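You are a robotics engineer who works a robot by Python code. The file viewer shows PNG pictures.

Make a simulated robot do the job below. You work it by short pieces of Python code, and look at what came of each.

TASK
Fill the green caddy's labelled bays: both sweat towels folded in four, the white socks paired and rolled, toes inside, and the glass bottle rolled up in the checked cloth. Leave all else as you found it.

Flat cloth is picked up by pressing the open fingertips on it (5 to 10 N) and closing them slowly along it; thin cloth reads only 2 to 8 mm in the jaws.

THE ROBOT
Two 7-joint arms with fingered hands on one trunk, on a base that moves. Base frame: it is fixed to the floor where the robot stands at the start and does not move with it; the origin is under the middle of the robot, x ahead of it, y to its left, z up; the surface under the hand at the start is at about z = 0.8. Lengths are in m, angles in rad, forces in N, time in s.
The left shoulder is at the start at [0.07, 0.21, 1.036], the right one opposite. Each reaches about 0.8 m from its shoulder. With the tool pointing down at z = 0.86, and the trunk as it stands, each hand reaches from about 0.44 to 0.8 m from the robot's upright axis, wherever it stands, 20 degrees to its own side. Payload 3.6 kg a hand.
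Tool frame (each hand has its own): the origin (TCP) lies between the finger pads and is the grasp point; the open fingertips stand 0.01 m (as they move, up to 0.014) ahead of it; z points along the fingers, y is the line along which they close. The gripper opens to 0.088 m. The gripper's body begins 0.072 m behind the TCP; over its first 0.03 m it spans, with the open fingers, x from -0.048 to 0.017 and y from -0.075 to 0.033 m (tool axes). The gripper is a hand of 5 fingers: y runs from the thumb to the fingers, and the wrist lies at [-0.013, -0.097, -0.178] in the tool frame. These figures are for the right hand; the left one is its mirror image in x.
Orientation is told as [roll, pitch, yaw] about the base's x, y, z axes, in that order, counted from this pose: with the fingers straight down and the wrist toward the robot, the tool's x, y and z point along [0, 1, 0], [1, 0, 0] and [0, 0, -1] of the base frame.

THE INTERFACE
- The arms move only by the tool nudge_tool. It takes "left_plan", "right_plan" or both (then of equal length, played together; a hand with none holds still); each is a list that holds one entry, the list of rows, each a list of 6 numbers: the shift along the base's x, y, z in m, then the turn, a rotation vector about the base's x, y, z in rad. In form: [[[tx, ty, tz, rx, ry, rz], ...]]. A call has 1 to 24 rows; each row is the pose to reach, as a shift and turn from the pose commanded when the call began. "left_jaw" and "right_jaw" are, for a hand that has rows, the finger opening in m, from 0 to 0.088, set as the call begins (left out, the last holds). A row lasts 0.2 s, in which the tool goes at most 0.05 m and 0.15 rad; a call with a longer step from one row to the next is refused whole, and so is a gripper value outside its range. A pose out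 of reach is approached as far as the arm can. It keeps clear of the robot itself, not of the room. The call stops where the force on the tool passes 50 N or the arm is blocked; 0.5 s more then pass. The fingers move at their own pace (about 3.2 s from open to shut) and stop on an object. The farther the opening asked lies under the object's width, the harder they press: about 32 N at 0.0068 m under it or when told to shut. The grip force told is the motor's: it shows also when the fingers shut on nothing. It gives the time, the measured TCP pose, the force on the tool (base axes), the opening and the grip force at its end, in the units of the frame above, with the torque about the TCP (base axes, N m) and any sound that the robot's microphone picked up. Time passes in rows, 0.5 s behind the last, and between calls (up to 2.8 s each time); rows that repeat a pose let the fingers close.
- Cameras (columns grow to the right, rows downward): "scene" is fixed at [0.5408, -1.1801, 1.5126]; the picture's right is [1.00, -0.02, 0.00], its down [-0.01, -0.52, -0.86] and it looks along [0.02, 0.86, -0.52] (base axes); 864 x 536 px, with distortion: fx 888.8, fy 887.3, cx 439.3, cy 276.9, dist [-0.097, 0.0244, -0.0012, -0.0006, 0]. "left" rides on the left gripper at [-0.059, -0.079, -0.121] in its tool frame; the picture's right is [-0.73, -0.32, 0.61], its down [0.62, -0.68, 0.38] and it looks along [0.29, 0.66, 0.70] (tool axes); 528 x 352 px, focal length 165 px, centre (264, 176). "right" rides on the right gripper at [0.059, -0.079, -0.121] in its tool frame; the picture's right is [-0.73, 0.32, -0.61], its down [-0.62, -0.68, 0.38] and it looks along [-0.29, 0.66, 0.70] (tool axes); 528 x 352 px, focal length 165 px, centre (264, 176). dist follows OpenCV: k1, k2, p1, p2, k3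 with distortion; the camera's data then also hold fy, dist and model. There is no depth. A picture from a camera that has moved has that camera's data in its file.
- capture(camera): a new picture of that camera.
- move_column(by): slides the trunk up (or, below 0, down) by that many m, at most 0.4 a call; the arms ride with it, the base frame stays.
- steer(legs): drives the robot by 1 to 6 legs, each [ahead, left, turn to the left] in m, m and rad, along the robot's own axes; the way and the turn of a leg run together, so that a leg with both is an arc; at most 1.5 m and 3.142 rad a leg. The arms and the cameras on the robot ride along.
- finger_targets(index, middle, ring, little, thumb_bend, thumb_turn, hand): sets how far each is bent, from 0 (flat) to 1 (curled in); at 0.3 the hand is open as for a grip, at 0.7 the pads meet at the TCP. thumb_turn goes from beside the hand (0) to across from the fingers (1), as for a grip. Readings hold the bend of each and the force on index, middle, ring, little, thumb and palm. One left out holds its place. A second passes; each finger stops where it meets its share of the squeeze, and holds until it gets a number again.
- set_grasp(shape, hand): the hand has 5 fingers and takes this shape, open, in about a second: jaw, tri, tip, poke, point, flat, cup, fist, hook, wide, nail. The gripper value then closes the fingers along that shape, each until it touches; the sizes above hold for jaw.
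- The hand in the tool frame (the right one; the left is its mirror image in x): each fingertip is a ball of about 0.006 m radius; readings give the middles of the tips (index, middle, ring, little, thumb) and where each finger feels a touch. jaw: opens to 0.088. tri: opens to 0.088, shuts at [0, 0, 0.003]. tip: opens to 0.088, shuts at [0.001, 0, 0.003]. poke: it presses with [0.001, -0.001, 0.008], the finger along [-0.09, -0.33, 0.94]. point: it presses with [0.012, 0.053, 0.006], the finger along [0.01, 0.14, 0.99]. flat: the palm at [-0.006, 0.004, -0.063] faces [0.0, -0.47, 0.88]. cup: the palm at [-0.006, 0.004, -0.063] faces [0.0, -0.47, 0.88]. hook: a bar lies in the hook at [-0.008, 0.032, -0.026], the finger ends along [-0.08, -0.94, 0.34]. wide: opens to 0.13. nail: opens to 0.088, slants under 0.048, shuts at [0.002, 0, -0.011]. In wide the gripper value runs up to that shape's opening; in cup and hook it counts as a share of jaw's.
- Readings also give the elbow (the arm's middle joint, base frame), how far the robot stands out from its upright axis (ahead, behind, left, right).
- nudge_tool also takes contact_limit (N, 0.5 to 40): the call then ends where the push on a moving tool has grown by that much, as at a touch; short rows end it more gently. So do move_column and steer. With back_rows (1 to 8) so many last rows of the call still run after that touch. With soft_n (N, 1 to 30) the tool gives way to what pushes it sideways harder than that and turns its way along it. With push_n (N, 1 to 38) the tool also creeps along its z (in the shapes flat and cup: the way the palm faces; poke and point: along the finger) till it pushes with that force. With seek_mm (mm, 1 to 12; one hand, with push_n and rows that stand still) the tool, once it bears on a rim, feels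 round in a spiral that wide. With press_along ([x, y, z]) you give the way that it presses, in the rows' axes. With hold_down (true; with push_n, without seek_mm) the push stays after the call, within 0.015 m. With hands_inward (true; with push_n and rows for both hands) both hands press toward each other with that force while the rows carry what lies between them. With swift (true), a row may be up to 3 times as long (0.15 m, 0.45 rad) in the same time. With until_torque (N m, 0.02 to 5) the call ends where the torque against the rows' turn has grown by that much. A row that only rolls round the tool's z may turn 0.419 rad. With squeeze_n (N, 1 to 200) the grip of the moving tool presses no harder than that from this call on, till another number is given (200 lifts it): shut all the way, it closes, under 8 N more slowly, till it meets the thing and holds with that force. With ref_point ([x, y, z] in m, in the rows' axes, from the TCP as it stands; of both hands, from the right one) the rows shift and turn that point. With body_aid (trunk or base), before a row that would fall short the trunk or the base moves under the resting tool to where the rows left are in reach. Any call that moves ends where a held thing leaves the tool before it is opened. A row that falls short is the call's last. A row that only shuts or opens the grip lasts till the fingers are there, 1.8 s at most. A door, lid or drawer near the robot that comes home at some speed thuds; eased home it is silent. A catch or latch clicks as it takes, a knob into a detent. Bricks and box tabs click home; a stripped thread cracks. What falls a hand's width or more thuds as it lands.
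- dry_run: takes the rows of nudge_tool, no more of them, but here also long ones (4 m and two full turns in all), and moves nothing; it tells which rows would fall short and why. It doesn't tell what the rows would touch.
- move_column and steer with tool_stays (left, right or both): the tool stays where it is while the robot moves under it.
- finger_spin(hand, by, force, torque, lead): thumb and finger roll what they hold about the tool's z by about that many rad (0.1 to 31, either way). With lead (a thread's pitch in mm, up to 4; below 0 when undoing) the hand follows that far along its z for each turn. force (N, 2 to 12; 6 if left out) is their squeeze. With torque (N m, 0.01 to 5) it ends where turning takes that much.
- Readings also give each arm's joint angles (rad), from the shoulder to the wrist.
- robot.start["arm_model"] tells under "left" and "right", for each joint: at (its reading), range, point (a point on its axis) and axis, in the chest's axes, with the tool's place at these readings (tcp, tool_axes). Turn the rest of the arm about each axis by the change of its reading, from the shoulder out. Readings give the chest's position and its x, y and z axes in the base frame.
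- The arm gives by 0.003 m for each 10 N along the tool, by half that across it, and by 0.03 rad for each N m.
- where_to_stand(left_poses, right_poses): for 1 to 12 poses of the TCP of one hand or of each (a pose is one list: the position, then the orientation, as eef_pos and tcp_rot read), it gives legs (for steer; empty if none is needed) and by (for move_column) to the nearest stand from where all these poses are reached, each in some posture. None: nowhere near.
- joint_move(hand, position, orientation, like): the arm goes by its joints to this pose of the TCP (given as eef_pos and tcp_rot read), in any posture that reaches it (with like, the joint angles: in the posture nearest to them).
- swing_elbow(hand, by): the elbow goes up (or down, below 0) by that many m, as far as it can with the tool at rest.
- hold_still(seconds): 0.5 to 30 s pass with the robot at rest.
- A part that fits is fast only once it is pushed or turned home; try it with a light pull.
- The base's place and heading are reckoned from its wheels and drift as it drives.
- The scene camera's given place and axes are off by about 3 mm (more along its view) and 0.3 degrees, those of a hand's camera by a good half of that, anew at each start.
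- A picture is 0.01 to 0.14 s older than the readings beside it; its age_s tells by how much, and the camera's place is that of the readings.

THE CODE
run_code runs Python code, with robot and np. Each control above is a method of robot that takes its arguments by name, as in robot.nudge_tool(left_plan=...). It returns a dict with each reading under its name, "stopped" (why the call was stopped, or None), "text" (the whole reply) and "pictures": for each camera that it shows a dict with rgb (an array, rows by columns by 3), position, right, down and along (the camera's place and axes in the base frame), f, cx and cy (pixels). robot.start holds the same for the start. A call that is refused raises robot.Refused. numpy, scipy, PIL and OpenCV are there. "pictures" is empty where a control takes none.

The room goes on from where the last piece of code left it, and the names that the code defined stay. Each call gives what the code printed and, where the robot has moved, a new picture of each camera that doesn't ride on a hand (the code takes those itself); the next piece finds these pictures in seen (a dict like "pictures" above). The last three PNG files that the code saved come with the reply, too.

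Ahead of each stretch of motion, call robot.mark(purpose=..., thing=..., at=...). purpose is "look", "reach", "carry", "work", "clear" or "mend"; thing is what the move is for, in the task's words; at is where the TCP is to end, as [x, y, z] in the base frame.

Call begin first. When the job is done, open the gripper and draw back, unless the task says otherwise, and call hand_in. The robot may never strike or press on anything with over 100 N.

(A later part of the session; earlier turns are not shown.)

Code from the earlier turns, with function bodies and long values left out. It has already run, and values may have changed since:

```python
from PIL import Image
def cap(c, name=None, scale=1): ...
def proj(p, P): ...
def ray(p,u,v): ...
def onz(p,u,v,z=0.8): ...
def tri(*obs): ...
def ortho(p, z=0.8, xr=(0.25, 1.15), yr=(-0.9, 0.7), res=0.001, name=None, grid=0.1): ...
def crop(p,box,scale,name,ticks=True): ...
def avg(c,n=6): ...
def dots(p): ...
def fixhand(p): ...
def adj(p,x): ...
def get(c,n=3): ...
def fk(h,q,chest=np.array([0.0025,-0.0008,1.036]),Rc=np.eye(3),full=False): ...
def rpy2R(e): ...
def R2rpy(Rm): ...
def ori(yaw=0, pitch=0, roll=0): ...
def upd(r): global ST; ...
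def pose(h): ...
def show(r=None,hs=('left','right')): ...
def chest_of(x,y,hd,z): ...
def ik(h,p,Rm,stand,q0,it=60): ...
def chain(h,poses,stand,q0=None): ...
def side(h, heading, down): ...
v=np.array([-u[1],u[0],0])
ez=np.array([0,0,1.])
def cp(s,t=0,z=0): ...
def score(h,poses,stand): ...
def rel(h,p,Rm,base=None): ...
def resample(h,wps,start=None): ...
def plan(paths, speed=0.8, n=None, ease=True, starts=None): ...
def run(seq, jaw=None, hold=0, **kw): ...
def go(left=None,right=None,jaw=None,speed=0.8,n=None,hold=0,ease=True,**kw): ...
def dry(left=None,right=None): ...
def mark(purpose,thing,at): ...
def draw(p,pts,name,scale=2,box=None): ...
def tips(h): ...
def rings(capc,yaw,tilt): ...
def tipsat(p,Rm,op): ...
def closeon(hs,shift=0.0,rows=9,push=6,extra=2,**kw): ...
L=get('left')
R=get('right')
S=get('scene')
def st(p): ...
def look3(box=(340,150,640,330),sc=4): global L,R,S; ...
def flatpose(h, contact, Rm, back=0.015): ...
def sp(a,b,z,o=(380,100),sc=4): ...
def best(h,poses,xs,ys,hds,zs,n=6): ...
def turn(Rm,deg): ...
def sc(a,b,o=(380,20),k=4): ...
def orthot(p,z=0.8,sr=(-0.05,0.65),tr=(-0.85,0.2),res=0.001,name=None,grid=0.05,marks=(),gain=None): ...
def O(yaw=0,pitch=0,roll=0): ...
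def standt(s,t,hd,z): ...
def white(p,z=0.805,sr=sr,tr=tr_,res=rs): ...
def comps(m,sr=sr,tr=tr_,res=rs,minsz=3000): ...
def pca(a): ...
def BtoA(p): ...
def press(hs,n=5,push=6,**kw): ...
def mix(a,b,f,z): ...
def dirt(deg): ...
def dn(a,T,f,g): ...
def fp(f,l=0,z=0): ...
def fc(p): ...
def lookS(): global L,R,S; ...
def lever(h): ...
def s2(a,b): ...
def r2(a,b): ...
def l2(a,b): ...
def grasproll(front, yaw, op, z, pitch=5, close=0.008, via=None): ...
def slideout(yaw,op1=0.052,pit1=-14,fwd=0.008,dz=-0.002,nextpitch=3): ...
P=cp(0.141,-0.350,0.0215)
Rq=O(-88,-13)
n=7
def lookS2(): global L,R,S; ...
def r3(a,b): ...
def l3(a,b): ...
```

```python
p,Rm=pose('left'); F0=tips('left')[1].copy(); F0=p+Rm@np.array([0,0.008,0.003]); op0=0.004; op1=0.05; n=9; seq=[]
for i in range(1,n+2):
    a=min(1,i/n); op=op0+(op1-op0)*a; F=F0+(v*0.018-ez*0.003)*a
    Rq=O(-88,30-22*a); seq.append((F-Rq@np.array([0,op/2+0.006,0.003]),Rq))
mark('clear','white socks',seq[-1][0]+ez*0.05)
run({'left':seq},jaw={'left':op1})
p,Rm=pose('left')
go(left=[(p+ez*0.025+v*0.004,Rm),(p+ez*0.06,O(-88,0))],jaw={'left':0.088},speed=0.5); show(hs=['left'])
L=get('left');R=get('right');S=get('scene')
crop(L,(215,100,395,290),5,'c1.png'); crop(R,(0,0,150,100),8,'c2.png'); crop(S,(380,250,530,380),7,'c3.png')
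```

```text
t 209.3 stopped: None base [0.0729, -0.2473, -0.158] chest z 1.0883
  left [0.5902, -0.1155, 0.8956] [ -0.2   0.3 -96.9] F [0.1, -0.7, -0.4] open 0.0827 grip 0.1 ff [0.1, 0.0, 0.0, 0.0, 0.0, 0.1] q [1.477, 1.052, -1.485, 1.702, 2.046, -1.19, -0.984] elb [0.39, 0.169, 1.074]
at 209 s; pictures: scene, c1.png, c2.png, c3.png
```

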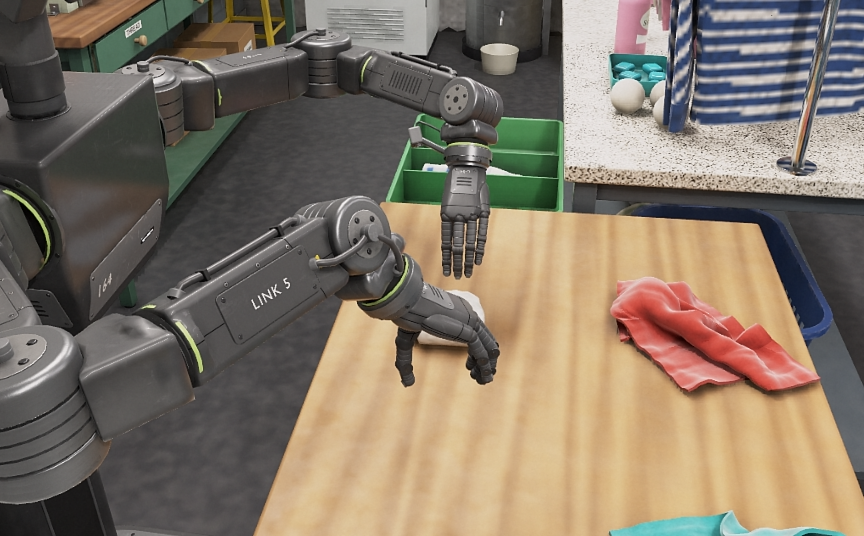

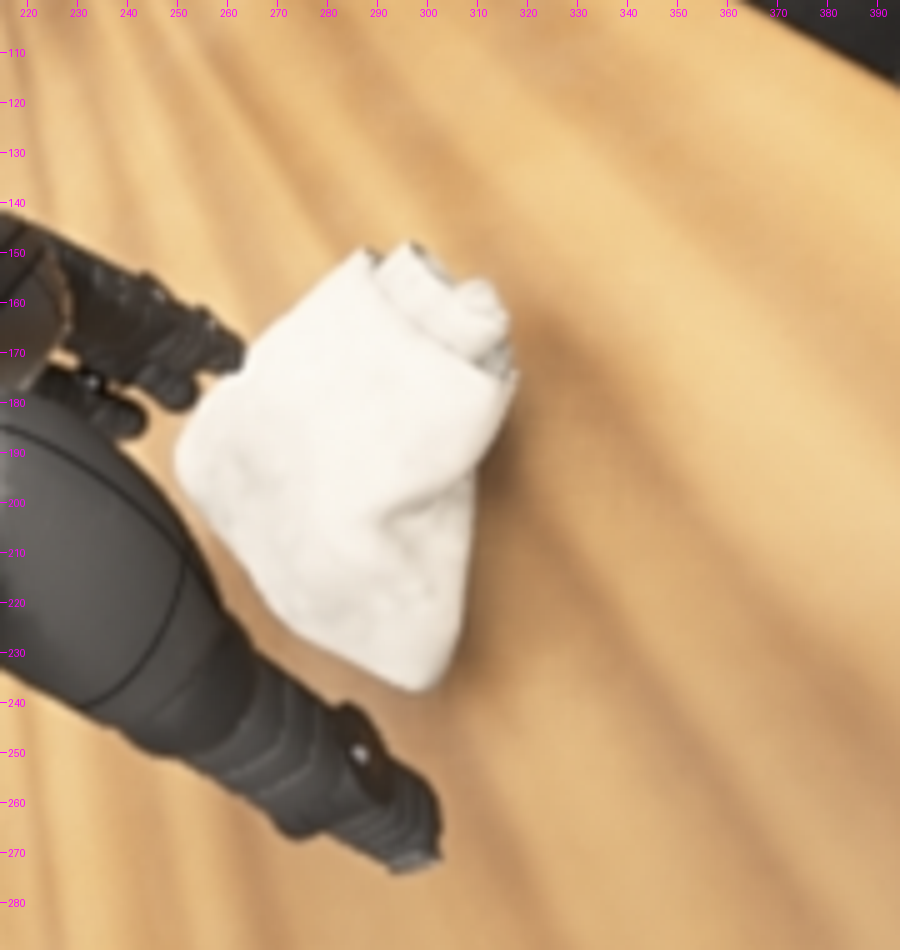

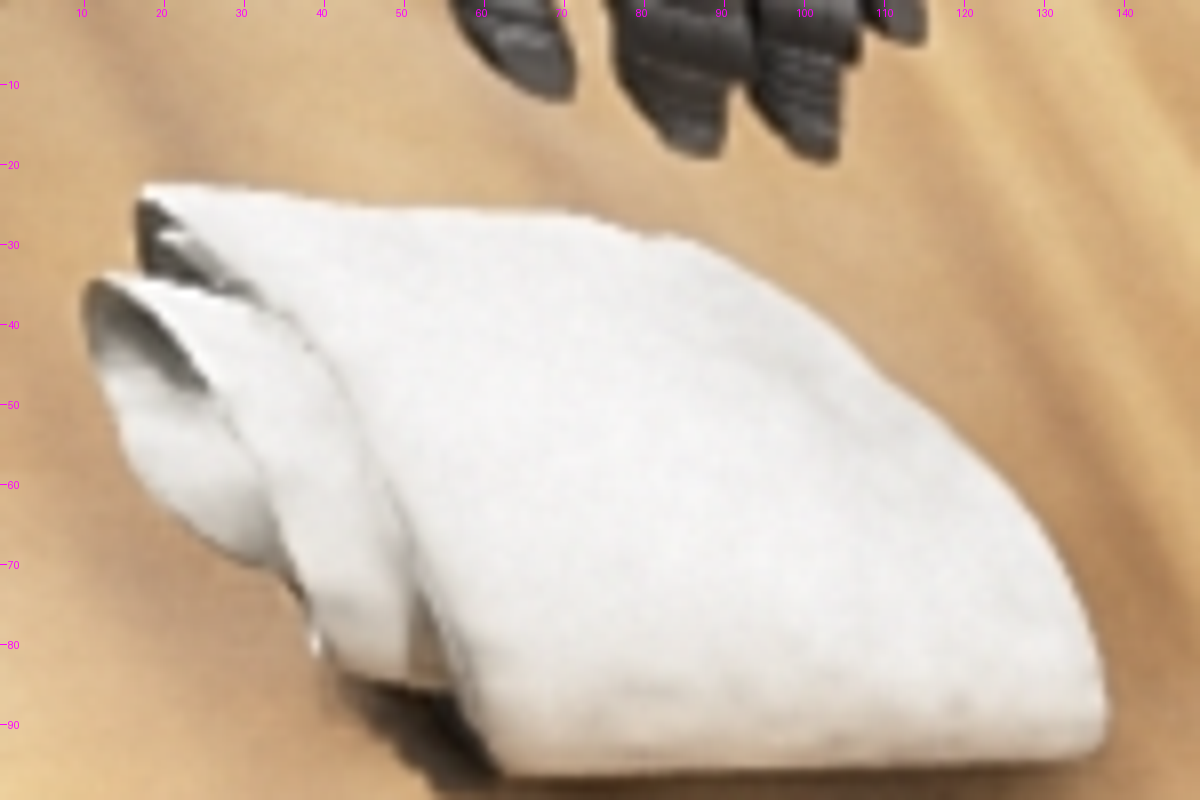

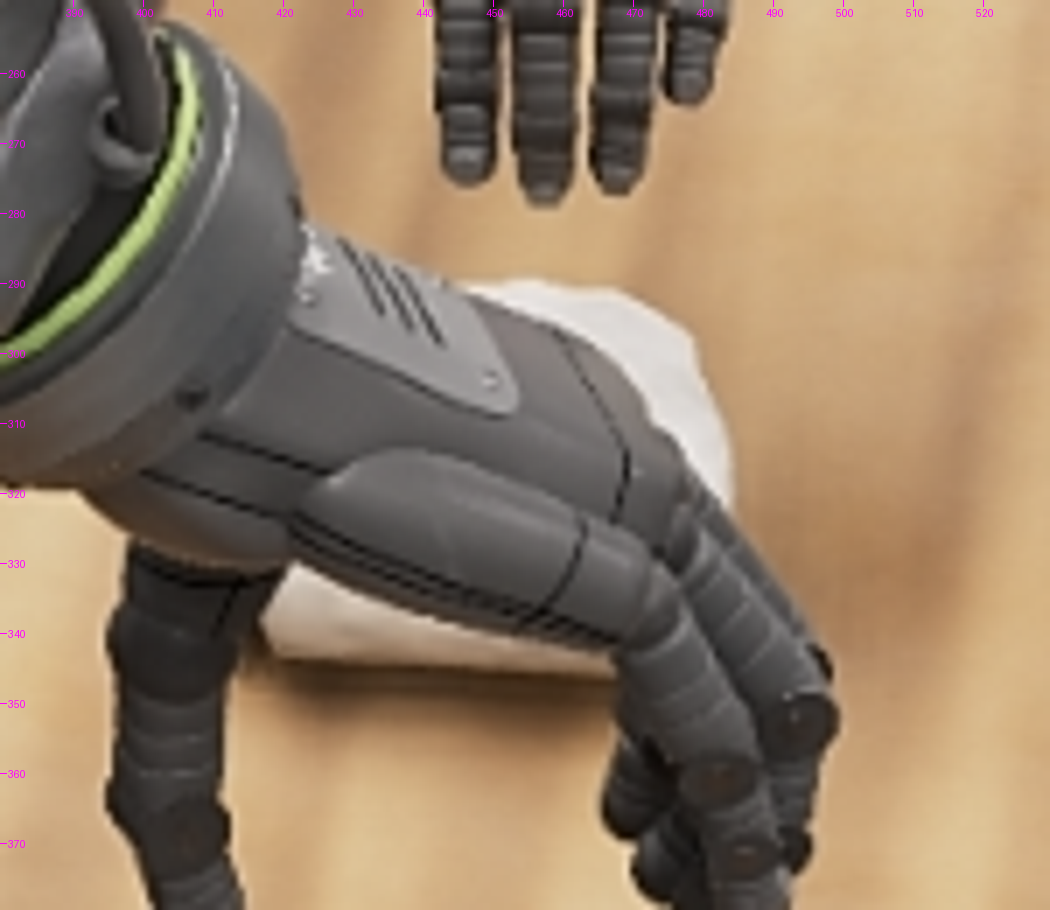

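```python
orthot(L,0.815,(0.04,0.26),(-0.34,-0.1),0.0003,'c1.png',0.02,gain=(100,255)); orthot(R,0.815,(0.04,0.26),(-0.34,-0.1),0.0003,'c2.png',0.02,gain=(100,255))
for n,o in dict(frontN=((L,317.5,174),(R,17,23)),coil=((L,311,157),(R,11,36)),rearN=((L,287,150),(R,47,55))).items():
    X,r_=tri(*o); print(n,st(X),np.round(r_,4))
bayS=cp(0.13,0.52,-0.06)
best('left',[(bayS,O(20)),(bayS+ez*0.15,O(20))],[cp(-0.32,0)[0]-0.02],[cp(-0.32,t)[1] for t in(-0.2,-0.15,-0.1)],(-9,),(1.04,1.09),6)
```

```text
frontN [ 0.0972 -0.2007  0.0444] [0.0052 0.0052]
coil [ 0.0891 -0.2242  0.0467] [0.003 0.003]
rearN [ 0.1074 -0.2531  0.0538] [0.0023 0.0023]
(np.float64(0.57), (np.float64(0.14191585109469787), np.float64(-0.023256421287996876), -9, 1.09), array([0.75, 0.57]))
(np.float64(0.57), (np.float64(0.14191585109469787), np.float64(0.026131726978456574), -9, 1.09), array([0.99, 0.57]))
(np.float64(0.4), (np.float64(0.14191585109469787), np.float64(-0.023256421287996876), -9, 1.04), array([0.85, 0.4 ]))
(np.float64(0.4), (np.float64(0.14191585109469787), np.float64(0.026131726978456574), -9, 1.04), array([0.87, 0.4 ]))
(np.float64(0.38), (np.float64(0.14191585109469787), np.float64(-0.07264456955445034), -9, 1.04), array([0.53, 0.38]))
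(np.float64(0.38), (np.float64(0.14191585109469787), np.float64(-0.07264456955445034), -9, 1.09), array([0.38, 0.53]))
at 209 s; pictures: c1.png, c2.png
```

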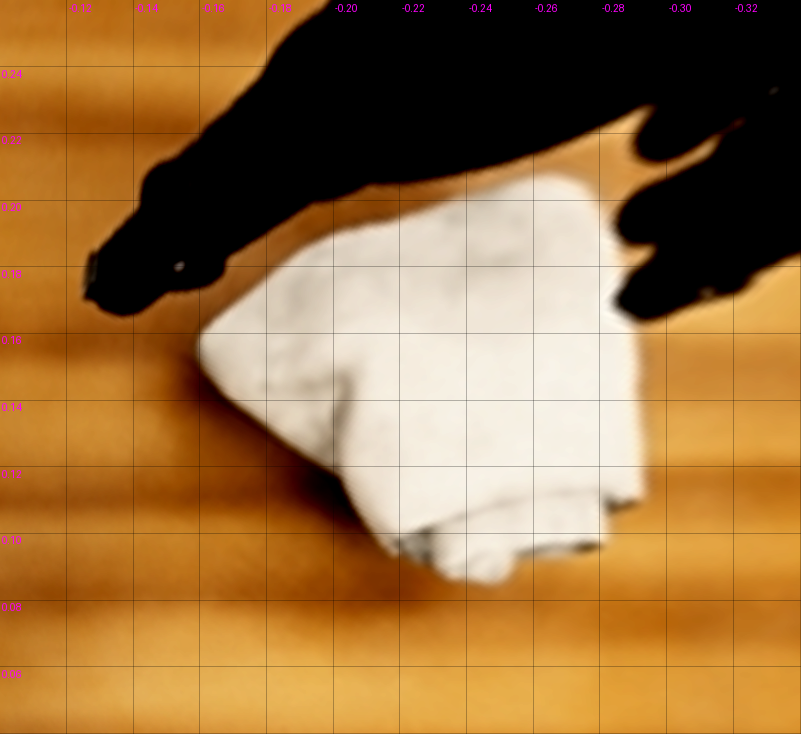

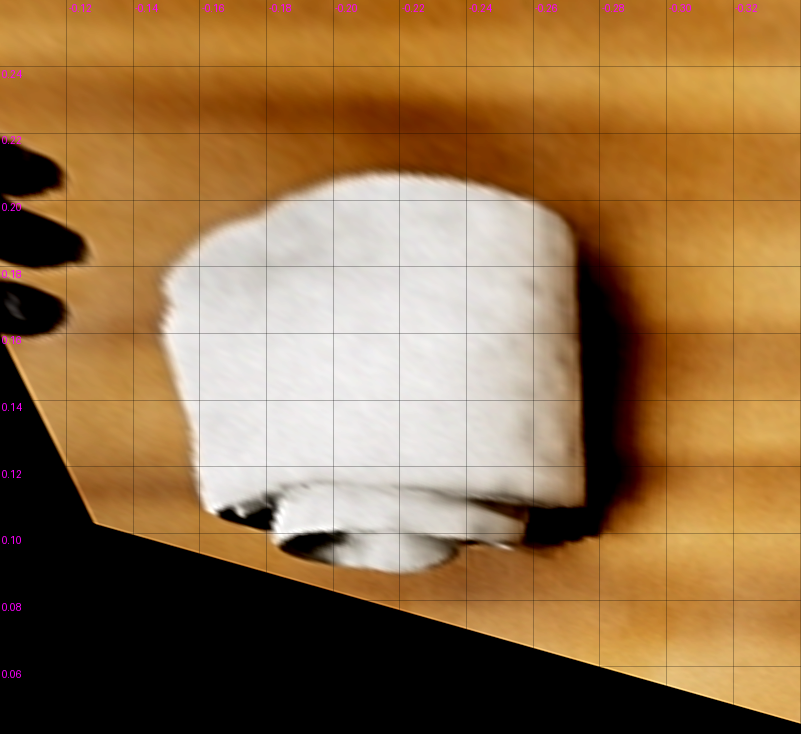

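```python
show(hs=('left','right'))
look3((150,150,800,536),1.5)
import inspect
```

```text
t 209.3 stopped: None base [0.0729, -0.2473, -0.158] chest z 1.0883
  left [0.5902, -0.1155, 0.8956] [ -0.2   0.3 -96.9] F [0.1, -0.7, -0.4] open 0.0827 grip 0.1 ff [0.1, 0.0, 0.0, 0.0, 0.0, 0.1] q [1.477, 1.052, -1.485, 1.702, 2.046, -1.19, -0.984] elb [0.39, 0.169, 1.074]
  right [0.5643, -0.4661, 0.9598] [ 0.2 -0.2 16.1] F [-0.1, -0.2, 0.3] open 0.0557 grip 0.0 ff [0.0, 0.0, 0.0, 0.0, 0.1, 0.0] q [1.766, 0.916, -1.642, 2.016, 1.286, -1.091, 0.756] elb [0.275, -0.723, 1.1269]
at 209 s; pictures: c1.png, c2.png, c3.png
```

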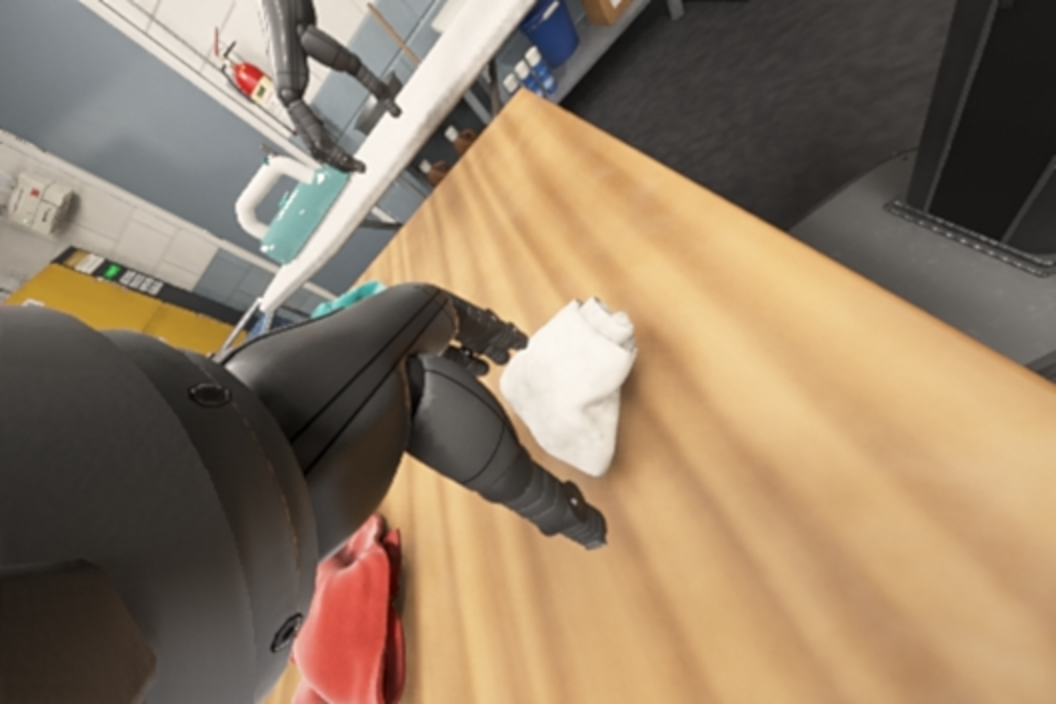

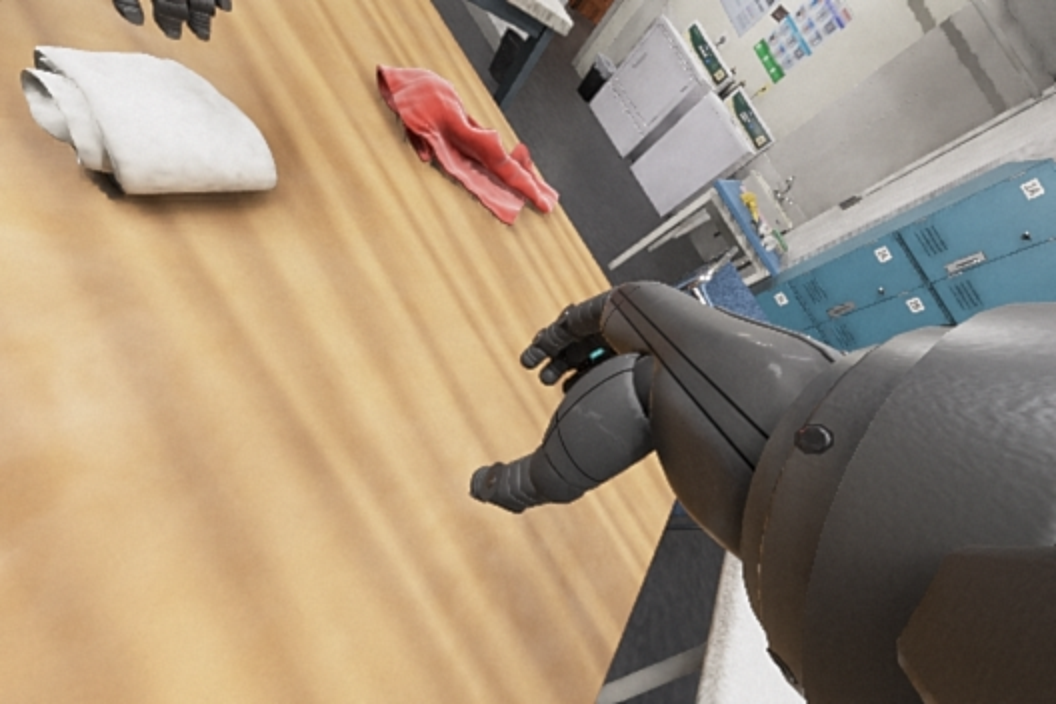

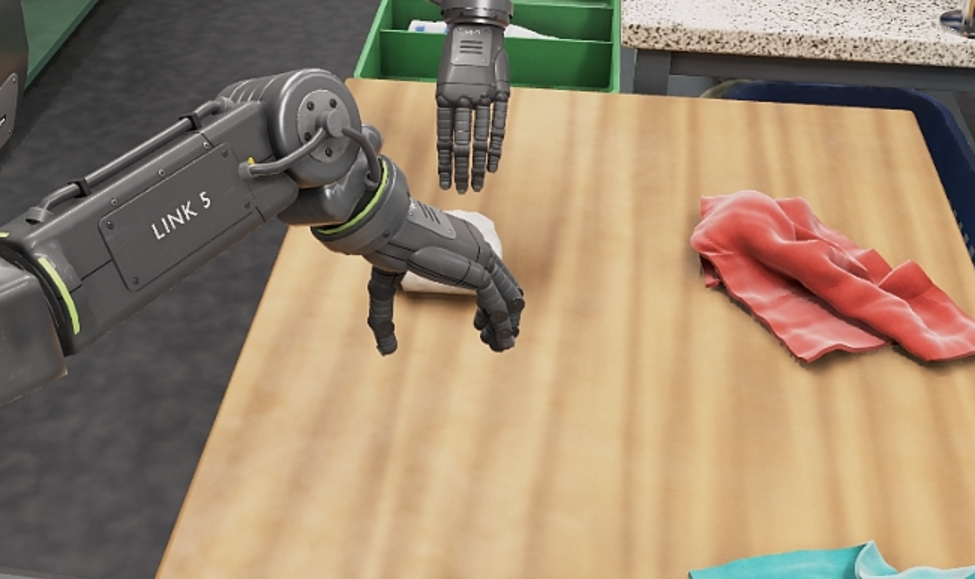

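```python
orthot(L,0.82,(0.03,0.28),(-0.35,-0.1),0.0004,'o1.png',0.025)
orthot(R,0.82,(0.03,0.28),(-0.35,-0.1),0.0004,'o2.png',0.025)
crop(R,(0,0,180,120),5,'o3.png')
print(st(pose('left')[0]), [np.round(st(t),3) for t in tips('left')])
```

```text
[ 0.1405 -0.1707  0.0956] [array([ 0.137, -0.22 ,  0.093]), array([ 0.152, -0.22 ,  0.091]), array([ 0.165, -0.221,  0.095]), array([ 0.178, -0.218,  0.113]), array([ 0.138, -0.121,  0.095])]
at 209 s; pictures: o1.png, o2.png, o3.png
```

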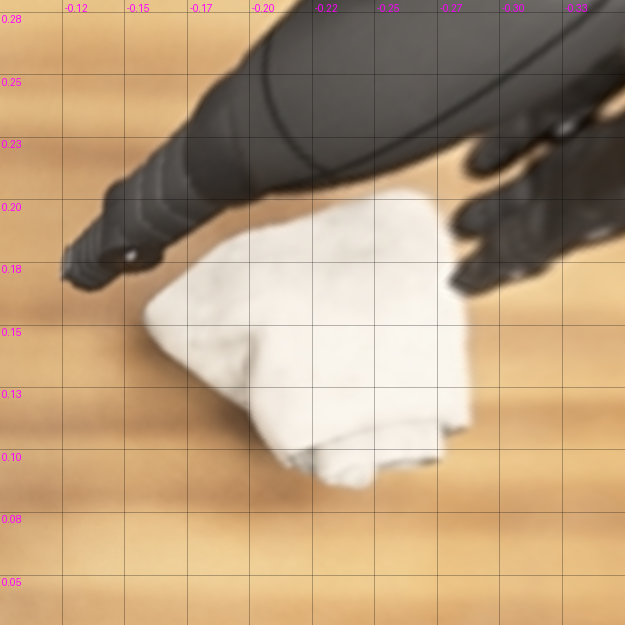

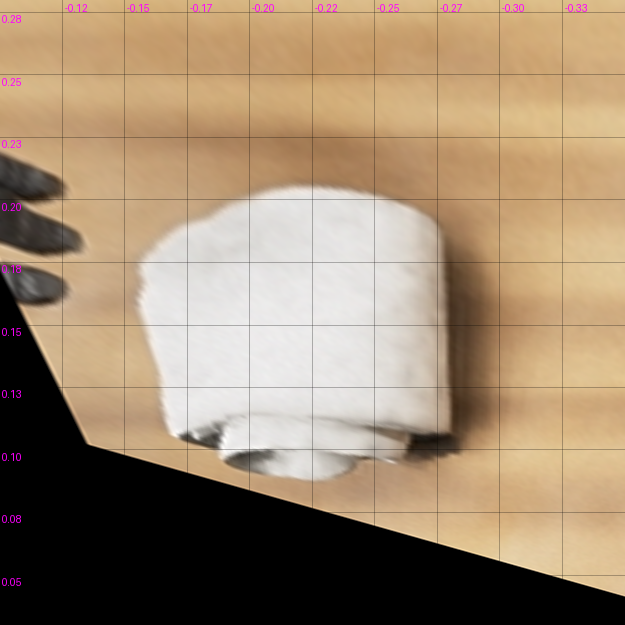

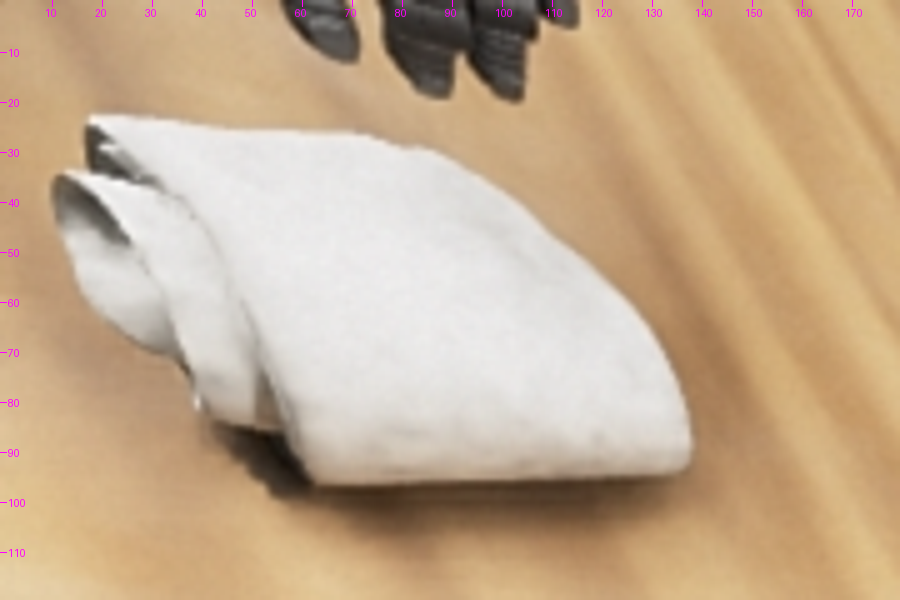

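```python
tgt=cp(0.141,-0.230,0.017)
mark('reach','white socks (roll)',tgt)
upd(robot.set_grasp(shape='wide',hand='left'))
Rg=O(-89)
r=go(left=[(cp(0.141,-0.228,0.07),Rg),(tgt,Rg)],jaw={'left':0.13},speed=0.6)
show(hs=('left',))
print([np.round(st(t),3) for t in tips('left')])
look3((330,200,560,400),4)
crop(R,(0,0,180,120),5,'c2.png')
```

```text
t 211.8 stopped: None base [0.0729, -0.2473, -0.158] chest z 1.0889
  left [0.5811, -0.1741, 0.8175] [  0.   -0.3 -98.1] F [-0.3, 0.0, 1.0] open 0.1296 grip 0.1 ff [0.0, 0.1, 0.0, 0.0, 0.0, 0.0] q [1.36, 0.915, -1.573, 1.691, 1.946, -0.983, -0.963] elb [0.414, 0.138, 1.045]
[array([ 0.137, -0.301,  0.031]), array([ 0.152, -0.301,  0.029]), array([ 0.164, -0.301,  0.032]), array([ 0.18 , -0.295,  0.049]), array([ 0.139, -0.159,  0.03 ])]
at 212 s; pictures: scene, c1.png, c3.png, c2.png
```

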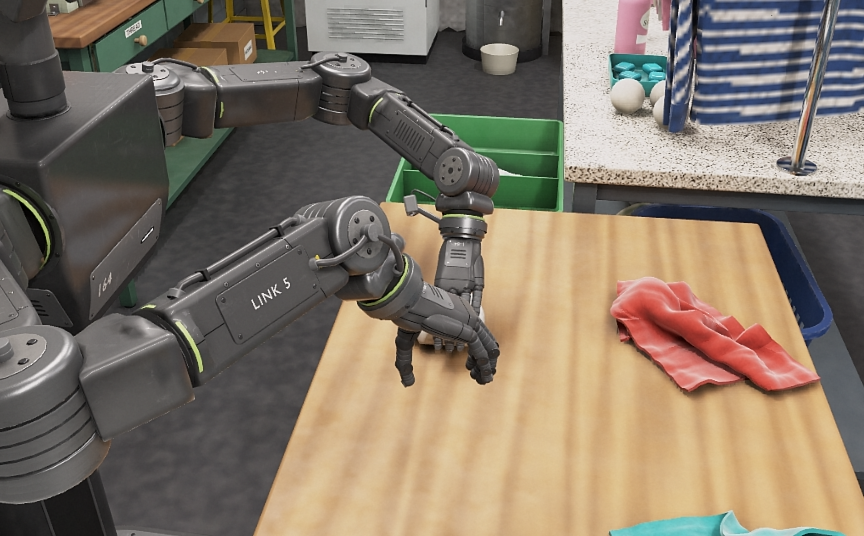

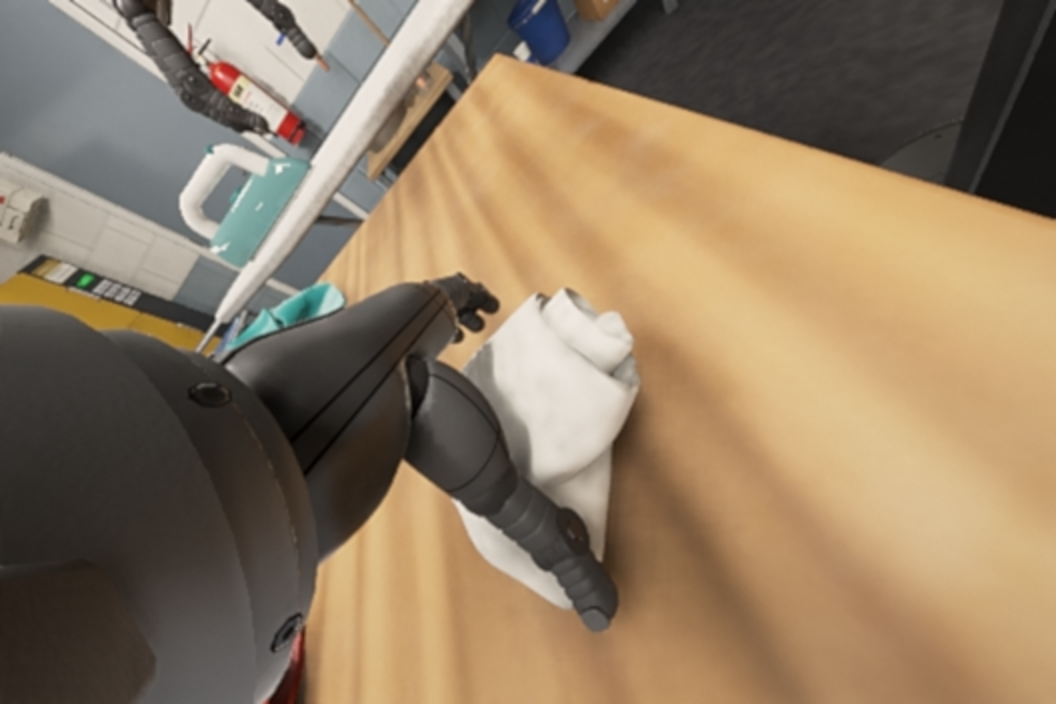

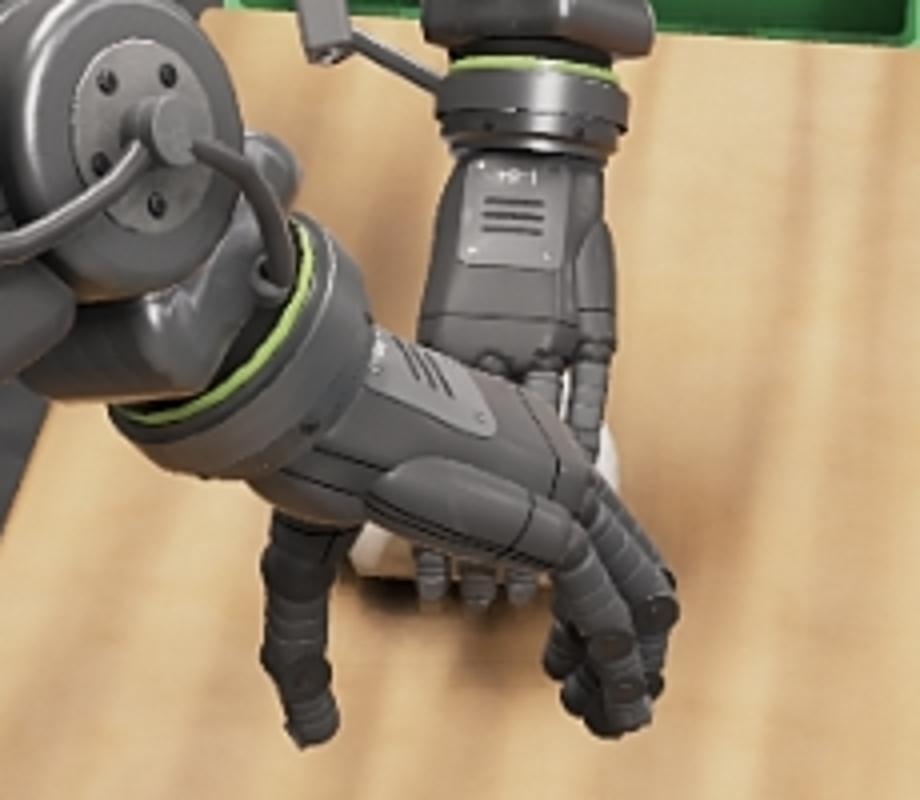

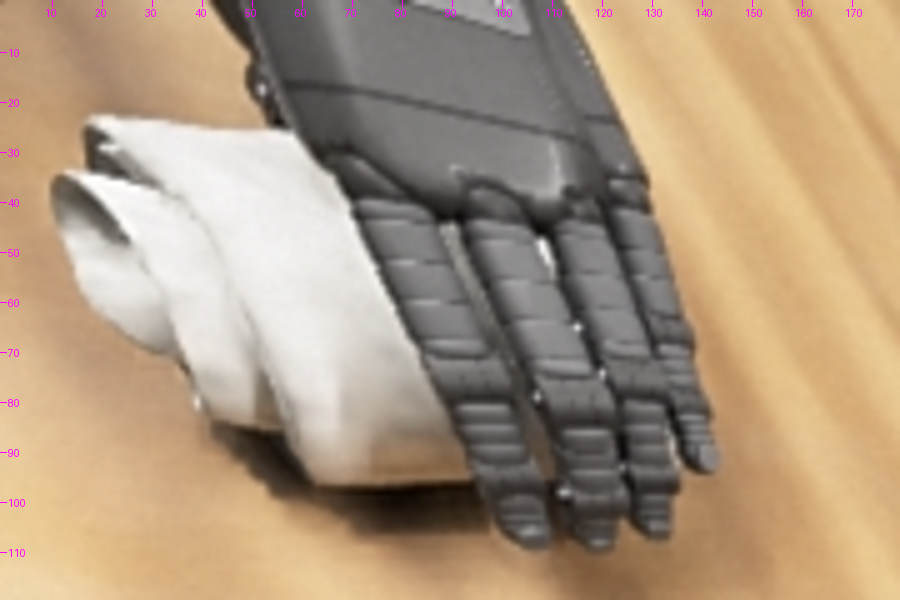

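```python
mark('reach','white socks (roll)',tgt)
p,Rr=pose('left')
r=run({'left':[(tgt,Rg)]*16},{'left':0.034},squeeze_n=8)
show(hs=('left',))
print([np.round(st(t),3) for t in tips('left')])
look3((330,200,560,400),4)
crop(R,(0,0,180,120),5,'c2.png')
```

```text
t 215.6 stopped: None base [0.0729, -0.2473, -0.158] chest z 1.0889
  left [0.5811, -0.1745, 0.8171] [ -0.1   0.2 -98.1] F [0.6, -0.9, 2.7] open 0.0161 grip 0.5 ff [0.1, 0.0, 0.0, 0.0, 0.0, 0.0] q [1.363, 0.909, -1.576, 1.689, 1.939, -0.988, -0.955] elb [0.415, 0.137, 1.045]
[array([ 0.136, -0.242,  0.013]), array([ 0.151, -0.241,  0.014]), array([ 0.165, -0.238,  0.016]), array([ 0.176, -0.237,  0.027]), array([ 0.14 , -0.206,  0.014])]
at 216 s; pictures: scene, c1.png, c3.png, c2.png
```

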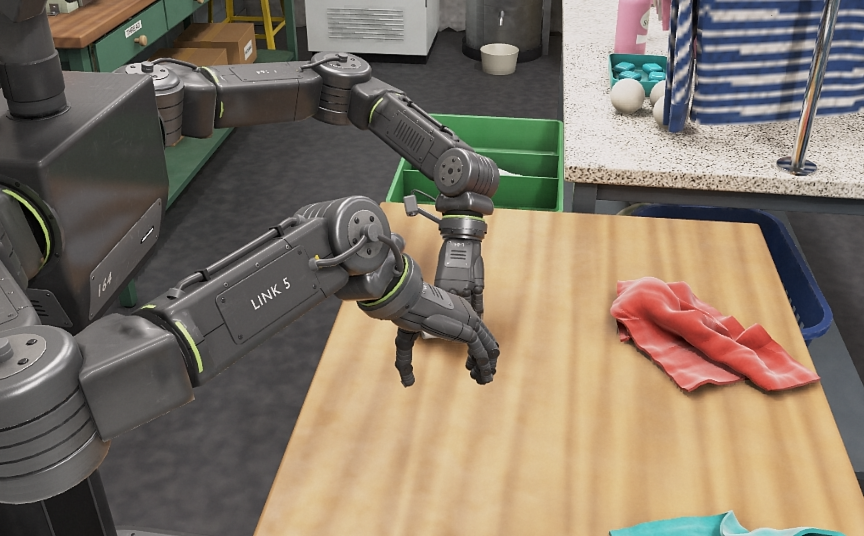

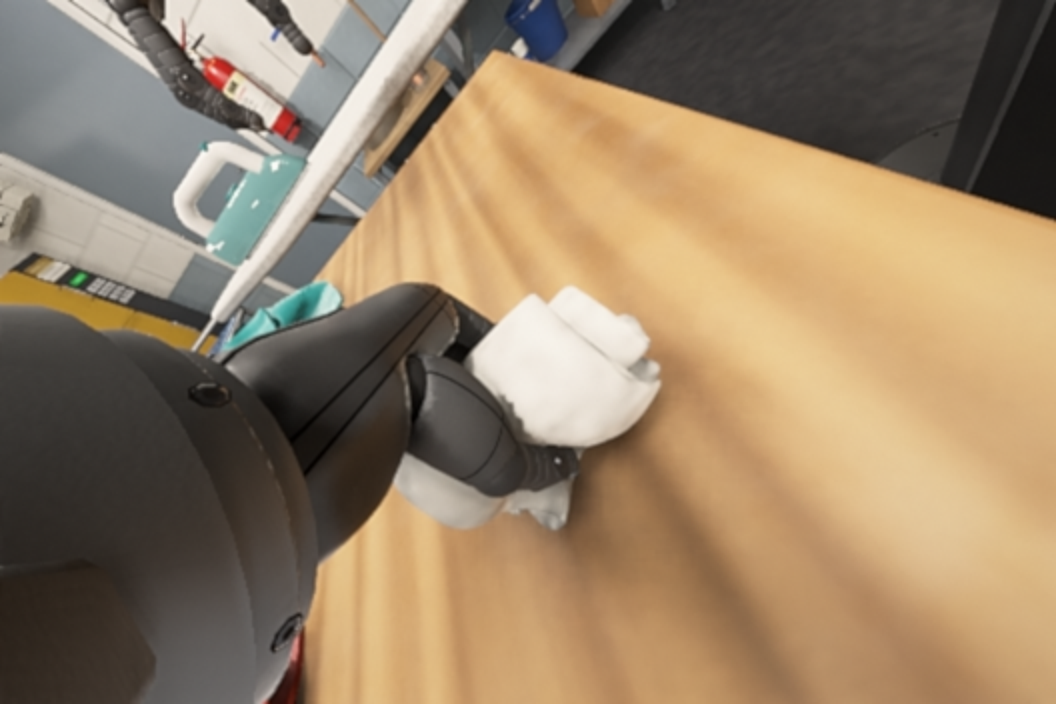

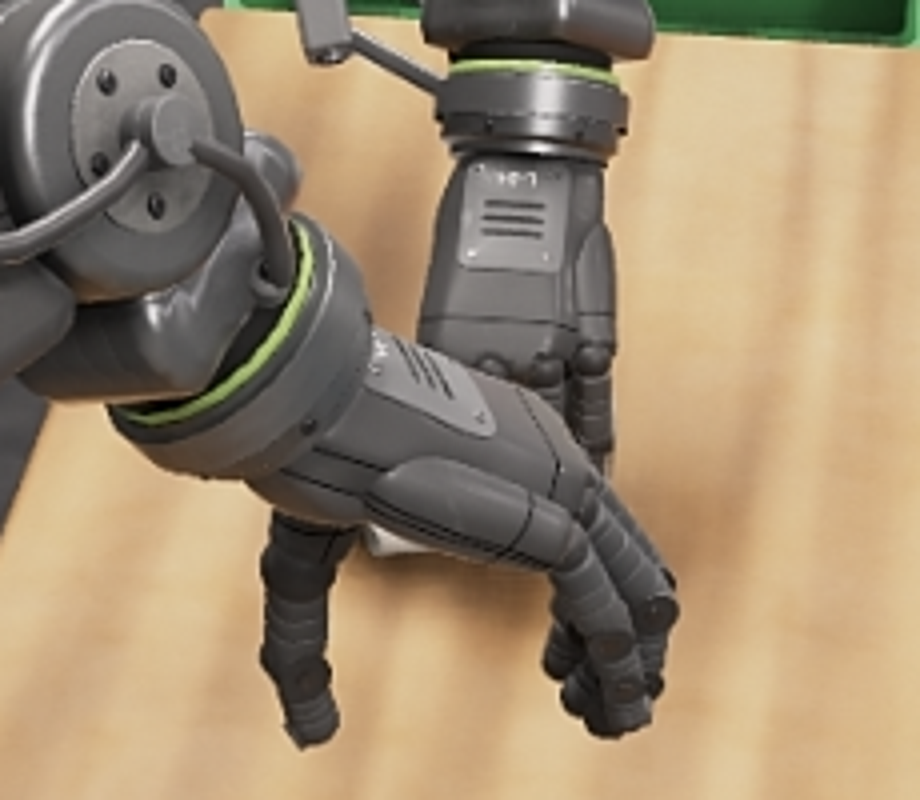

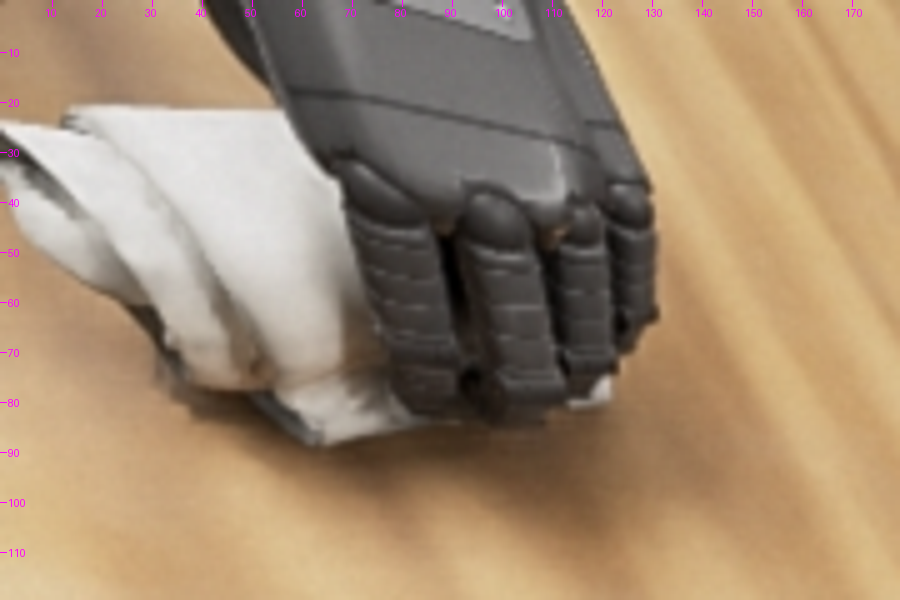

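```python
up=cp(0.141,-0.230,0.11)
mark('carry','white socks (roll)',up)
rows=[(tgt,Rg)]*3+[(tgt+ez*z,Rg) for z in (0.006,0.018,0.036,0.058,0.08,0.093)]
r=run({'left':rows},{'left':0.024},squeeze_n=8)
show(hs=('left',))
print([np.round(st(t),3) for t in tips('left')])
look3((380,170,560,340),5)
crop(R,(0,0,180,120),5,'c2.png')
```

```text
t 218.8 stopped: None base [0.0729, -0.2473, -0.158] chest z 1.0886
  left [0.582, -0.174, 0.9101] [  0.3  -0.1 -98.2] F [-0.1, -0.5, -0.9] open 0.0222 grip 1.1 ff [0.0, 0.1, 0.1, 0.0, 0.0, 0.0] q [1.529, 0.937, -1.511, 1.74, 2.016, -1.134, -0.853] elb [0.414, 0.143, 1.0821]
[array([ 0.137, -0.249,  0.107]), array([ 0.151, -0.248,  0.107]), array([ 0.165, -0.243,  0.109]), array([ 0.178, -0.244,  0.121]), array([ 0.141, -0.214,  0.108])]
at 220 s; pictures: scene, c1.png, c3.png, c2.png
```

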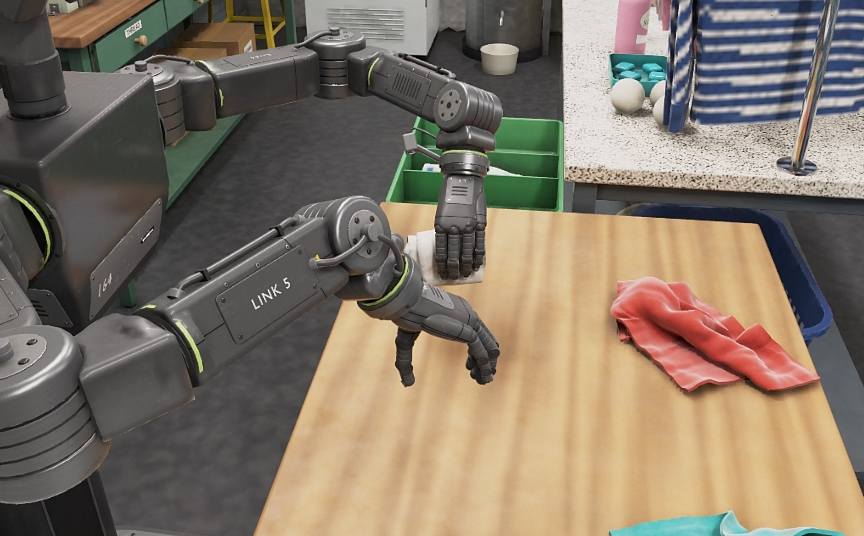

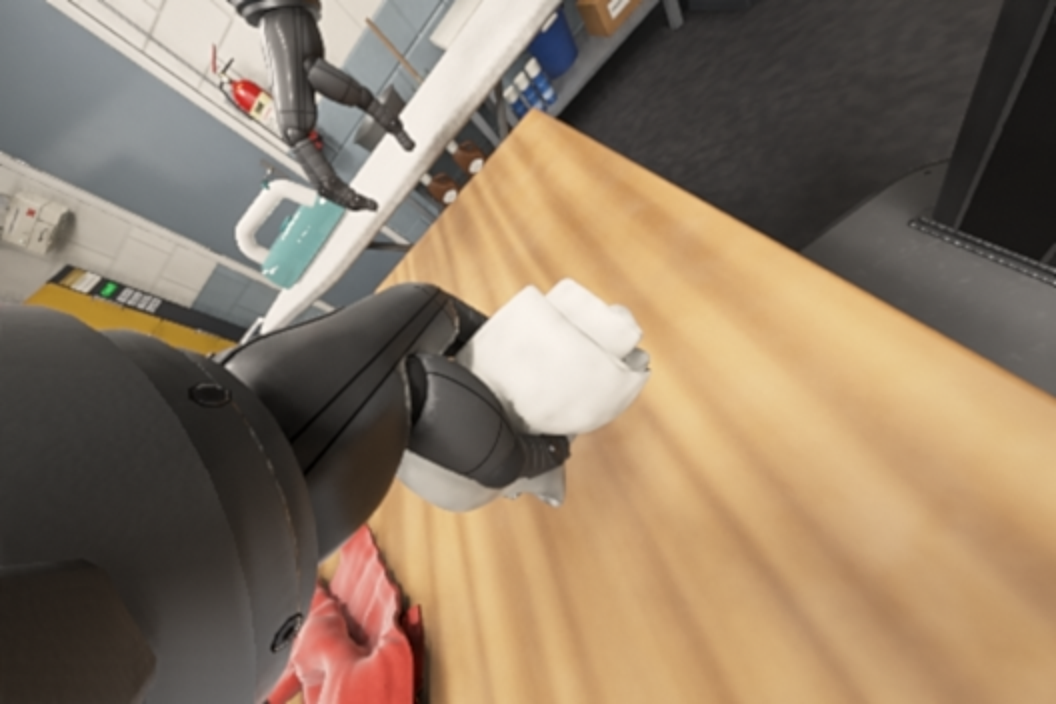

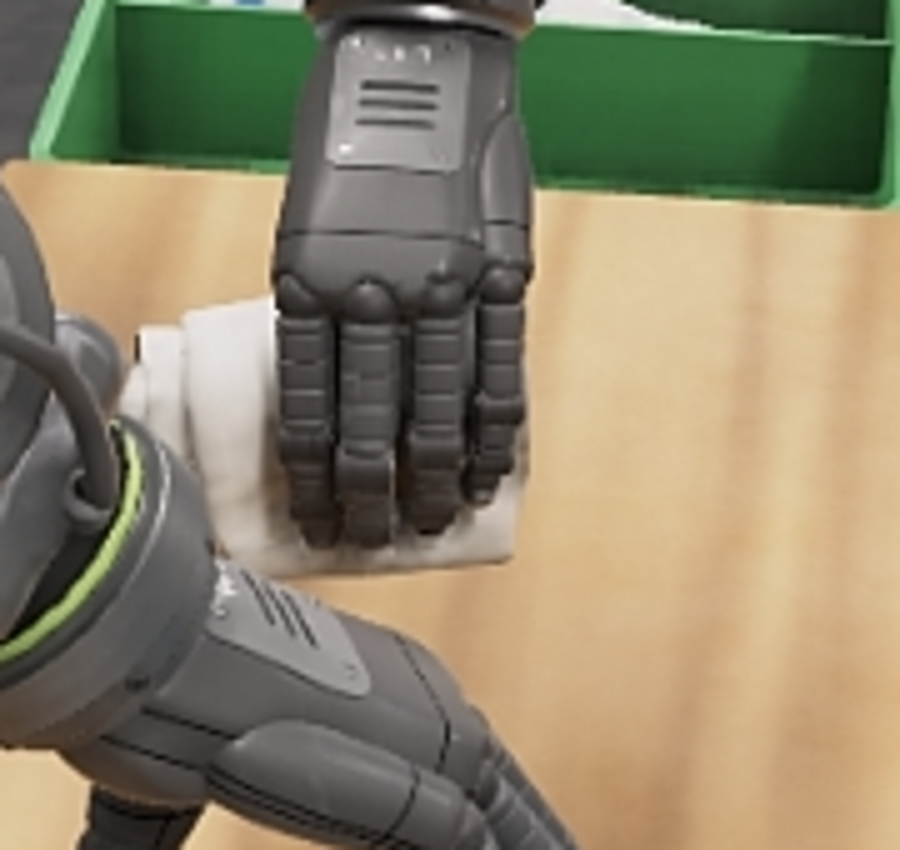

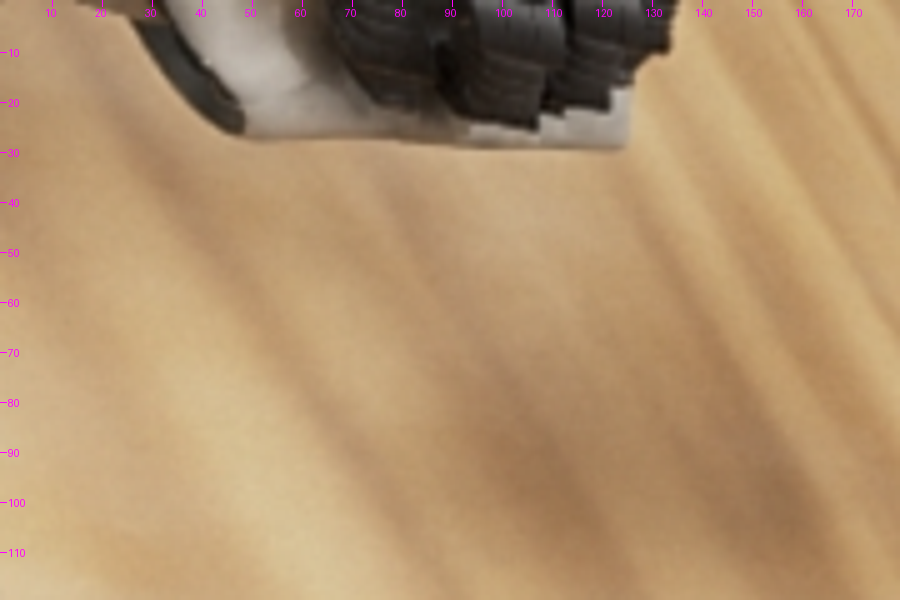

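```python
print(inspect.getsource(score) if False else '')
for t0 in (-0.2,-0.15,-0.1,-0.05):
  for yaw in (0,10,20):
    for z in (1.05,1.09):
        try:
            print(t0,yaw,z, score('left',[(cp(0.13,0.52,0.08),O(yaw)),(cp(0.13,0.52,-0.068),O(yaw))],standt(-0.32,t0,0,z)))
        except Exception as e: print(e)
print(standt(-0.32,-0.15,0,1.09))
S=get('scene')
orthot(S,0.81,(0.25,0.68),(-0.42,0.02),0.0005,'o1.png',0.05)
crop(S,(590,255,840,405),4,'o2.png')
```

```text
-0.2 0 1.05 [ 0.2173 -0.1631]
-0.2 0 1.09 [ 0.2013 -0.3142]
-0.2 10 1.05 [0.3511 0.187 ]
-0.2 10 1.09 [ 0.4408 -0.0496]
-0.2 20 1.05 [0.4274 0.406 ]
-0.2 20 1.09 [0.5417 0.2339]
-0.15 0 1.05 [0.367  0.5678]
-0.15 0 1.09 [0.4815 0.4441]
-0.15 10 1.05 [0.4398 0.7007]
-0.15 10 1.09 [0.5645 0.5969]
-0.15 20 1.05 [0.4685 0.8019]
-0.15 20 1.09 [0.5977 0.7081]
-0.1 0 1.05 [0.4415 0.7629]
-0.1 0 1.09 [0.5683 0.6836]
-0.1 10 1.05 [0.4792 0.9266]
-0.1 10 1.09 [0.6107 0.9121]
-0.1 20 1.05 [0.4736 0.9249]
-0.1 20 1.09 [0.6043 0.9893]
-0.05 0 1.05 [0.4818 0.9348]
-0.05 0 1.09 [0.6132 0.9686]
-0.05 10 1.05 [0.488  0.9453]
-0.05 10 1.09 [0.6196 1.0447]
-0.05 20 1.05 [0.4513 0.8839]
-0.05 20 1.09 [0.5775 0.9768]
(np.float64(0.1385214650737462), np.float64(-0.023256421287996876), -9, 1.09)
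at 220 s; pictures: o1.png, o2.png
```

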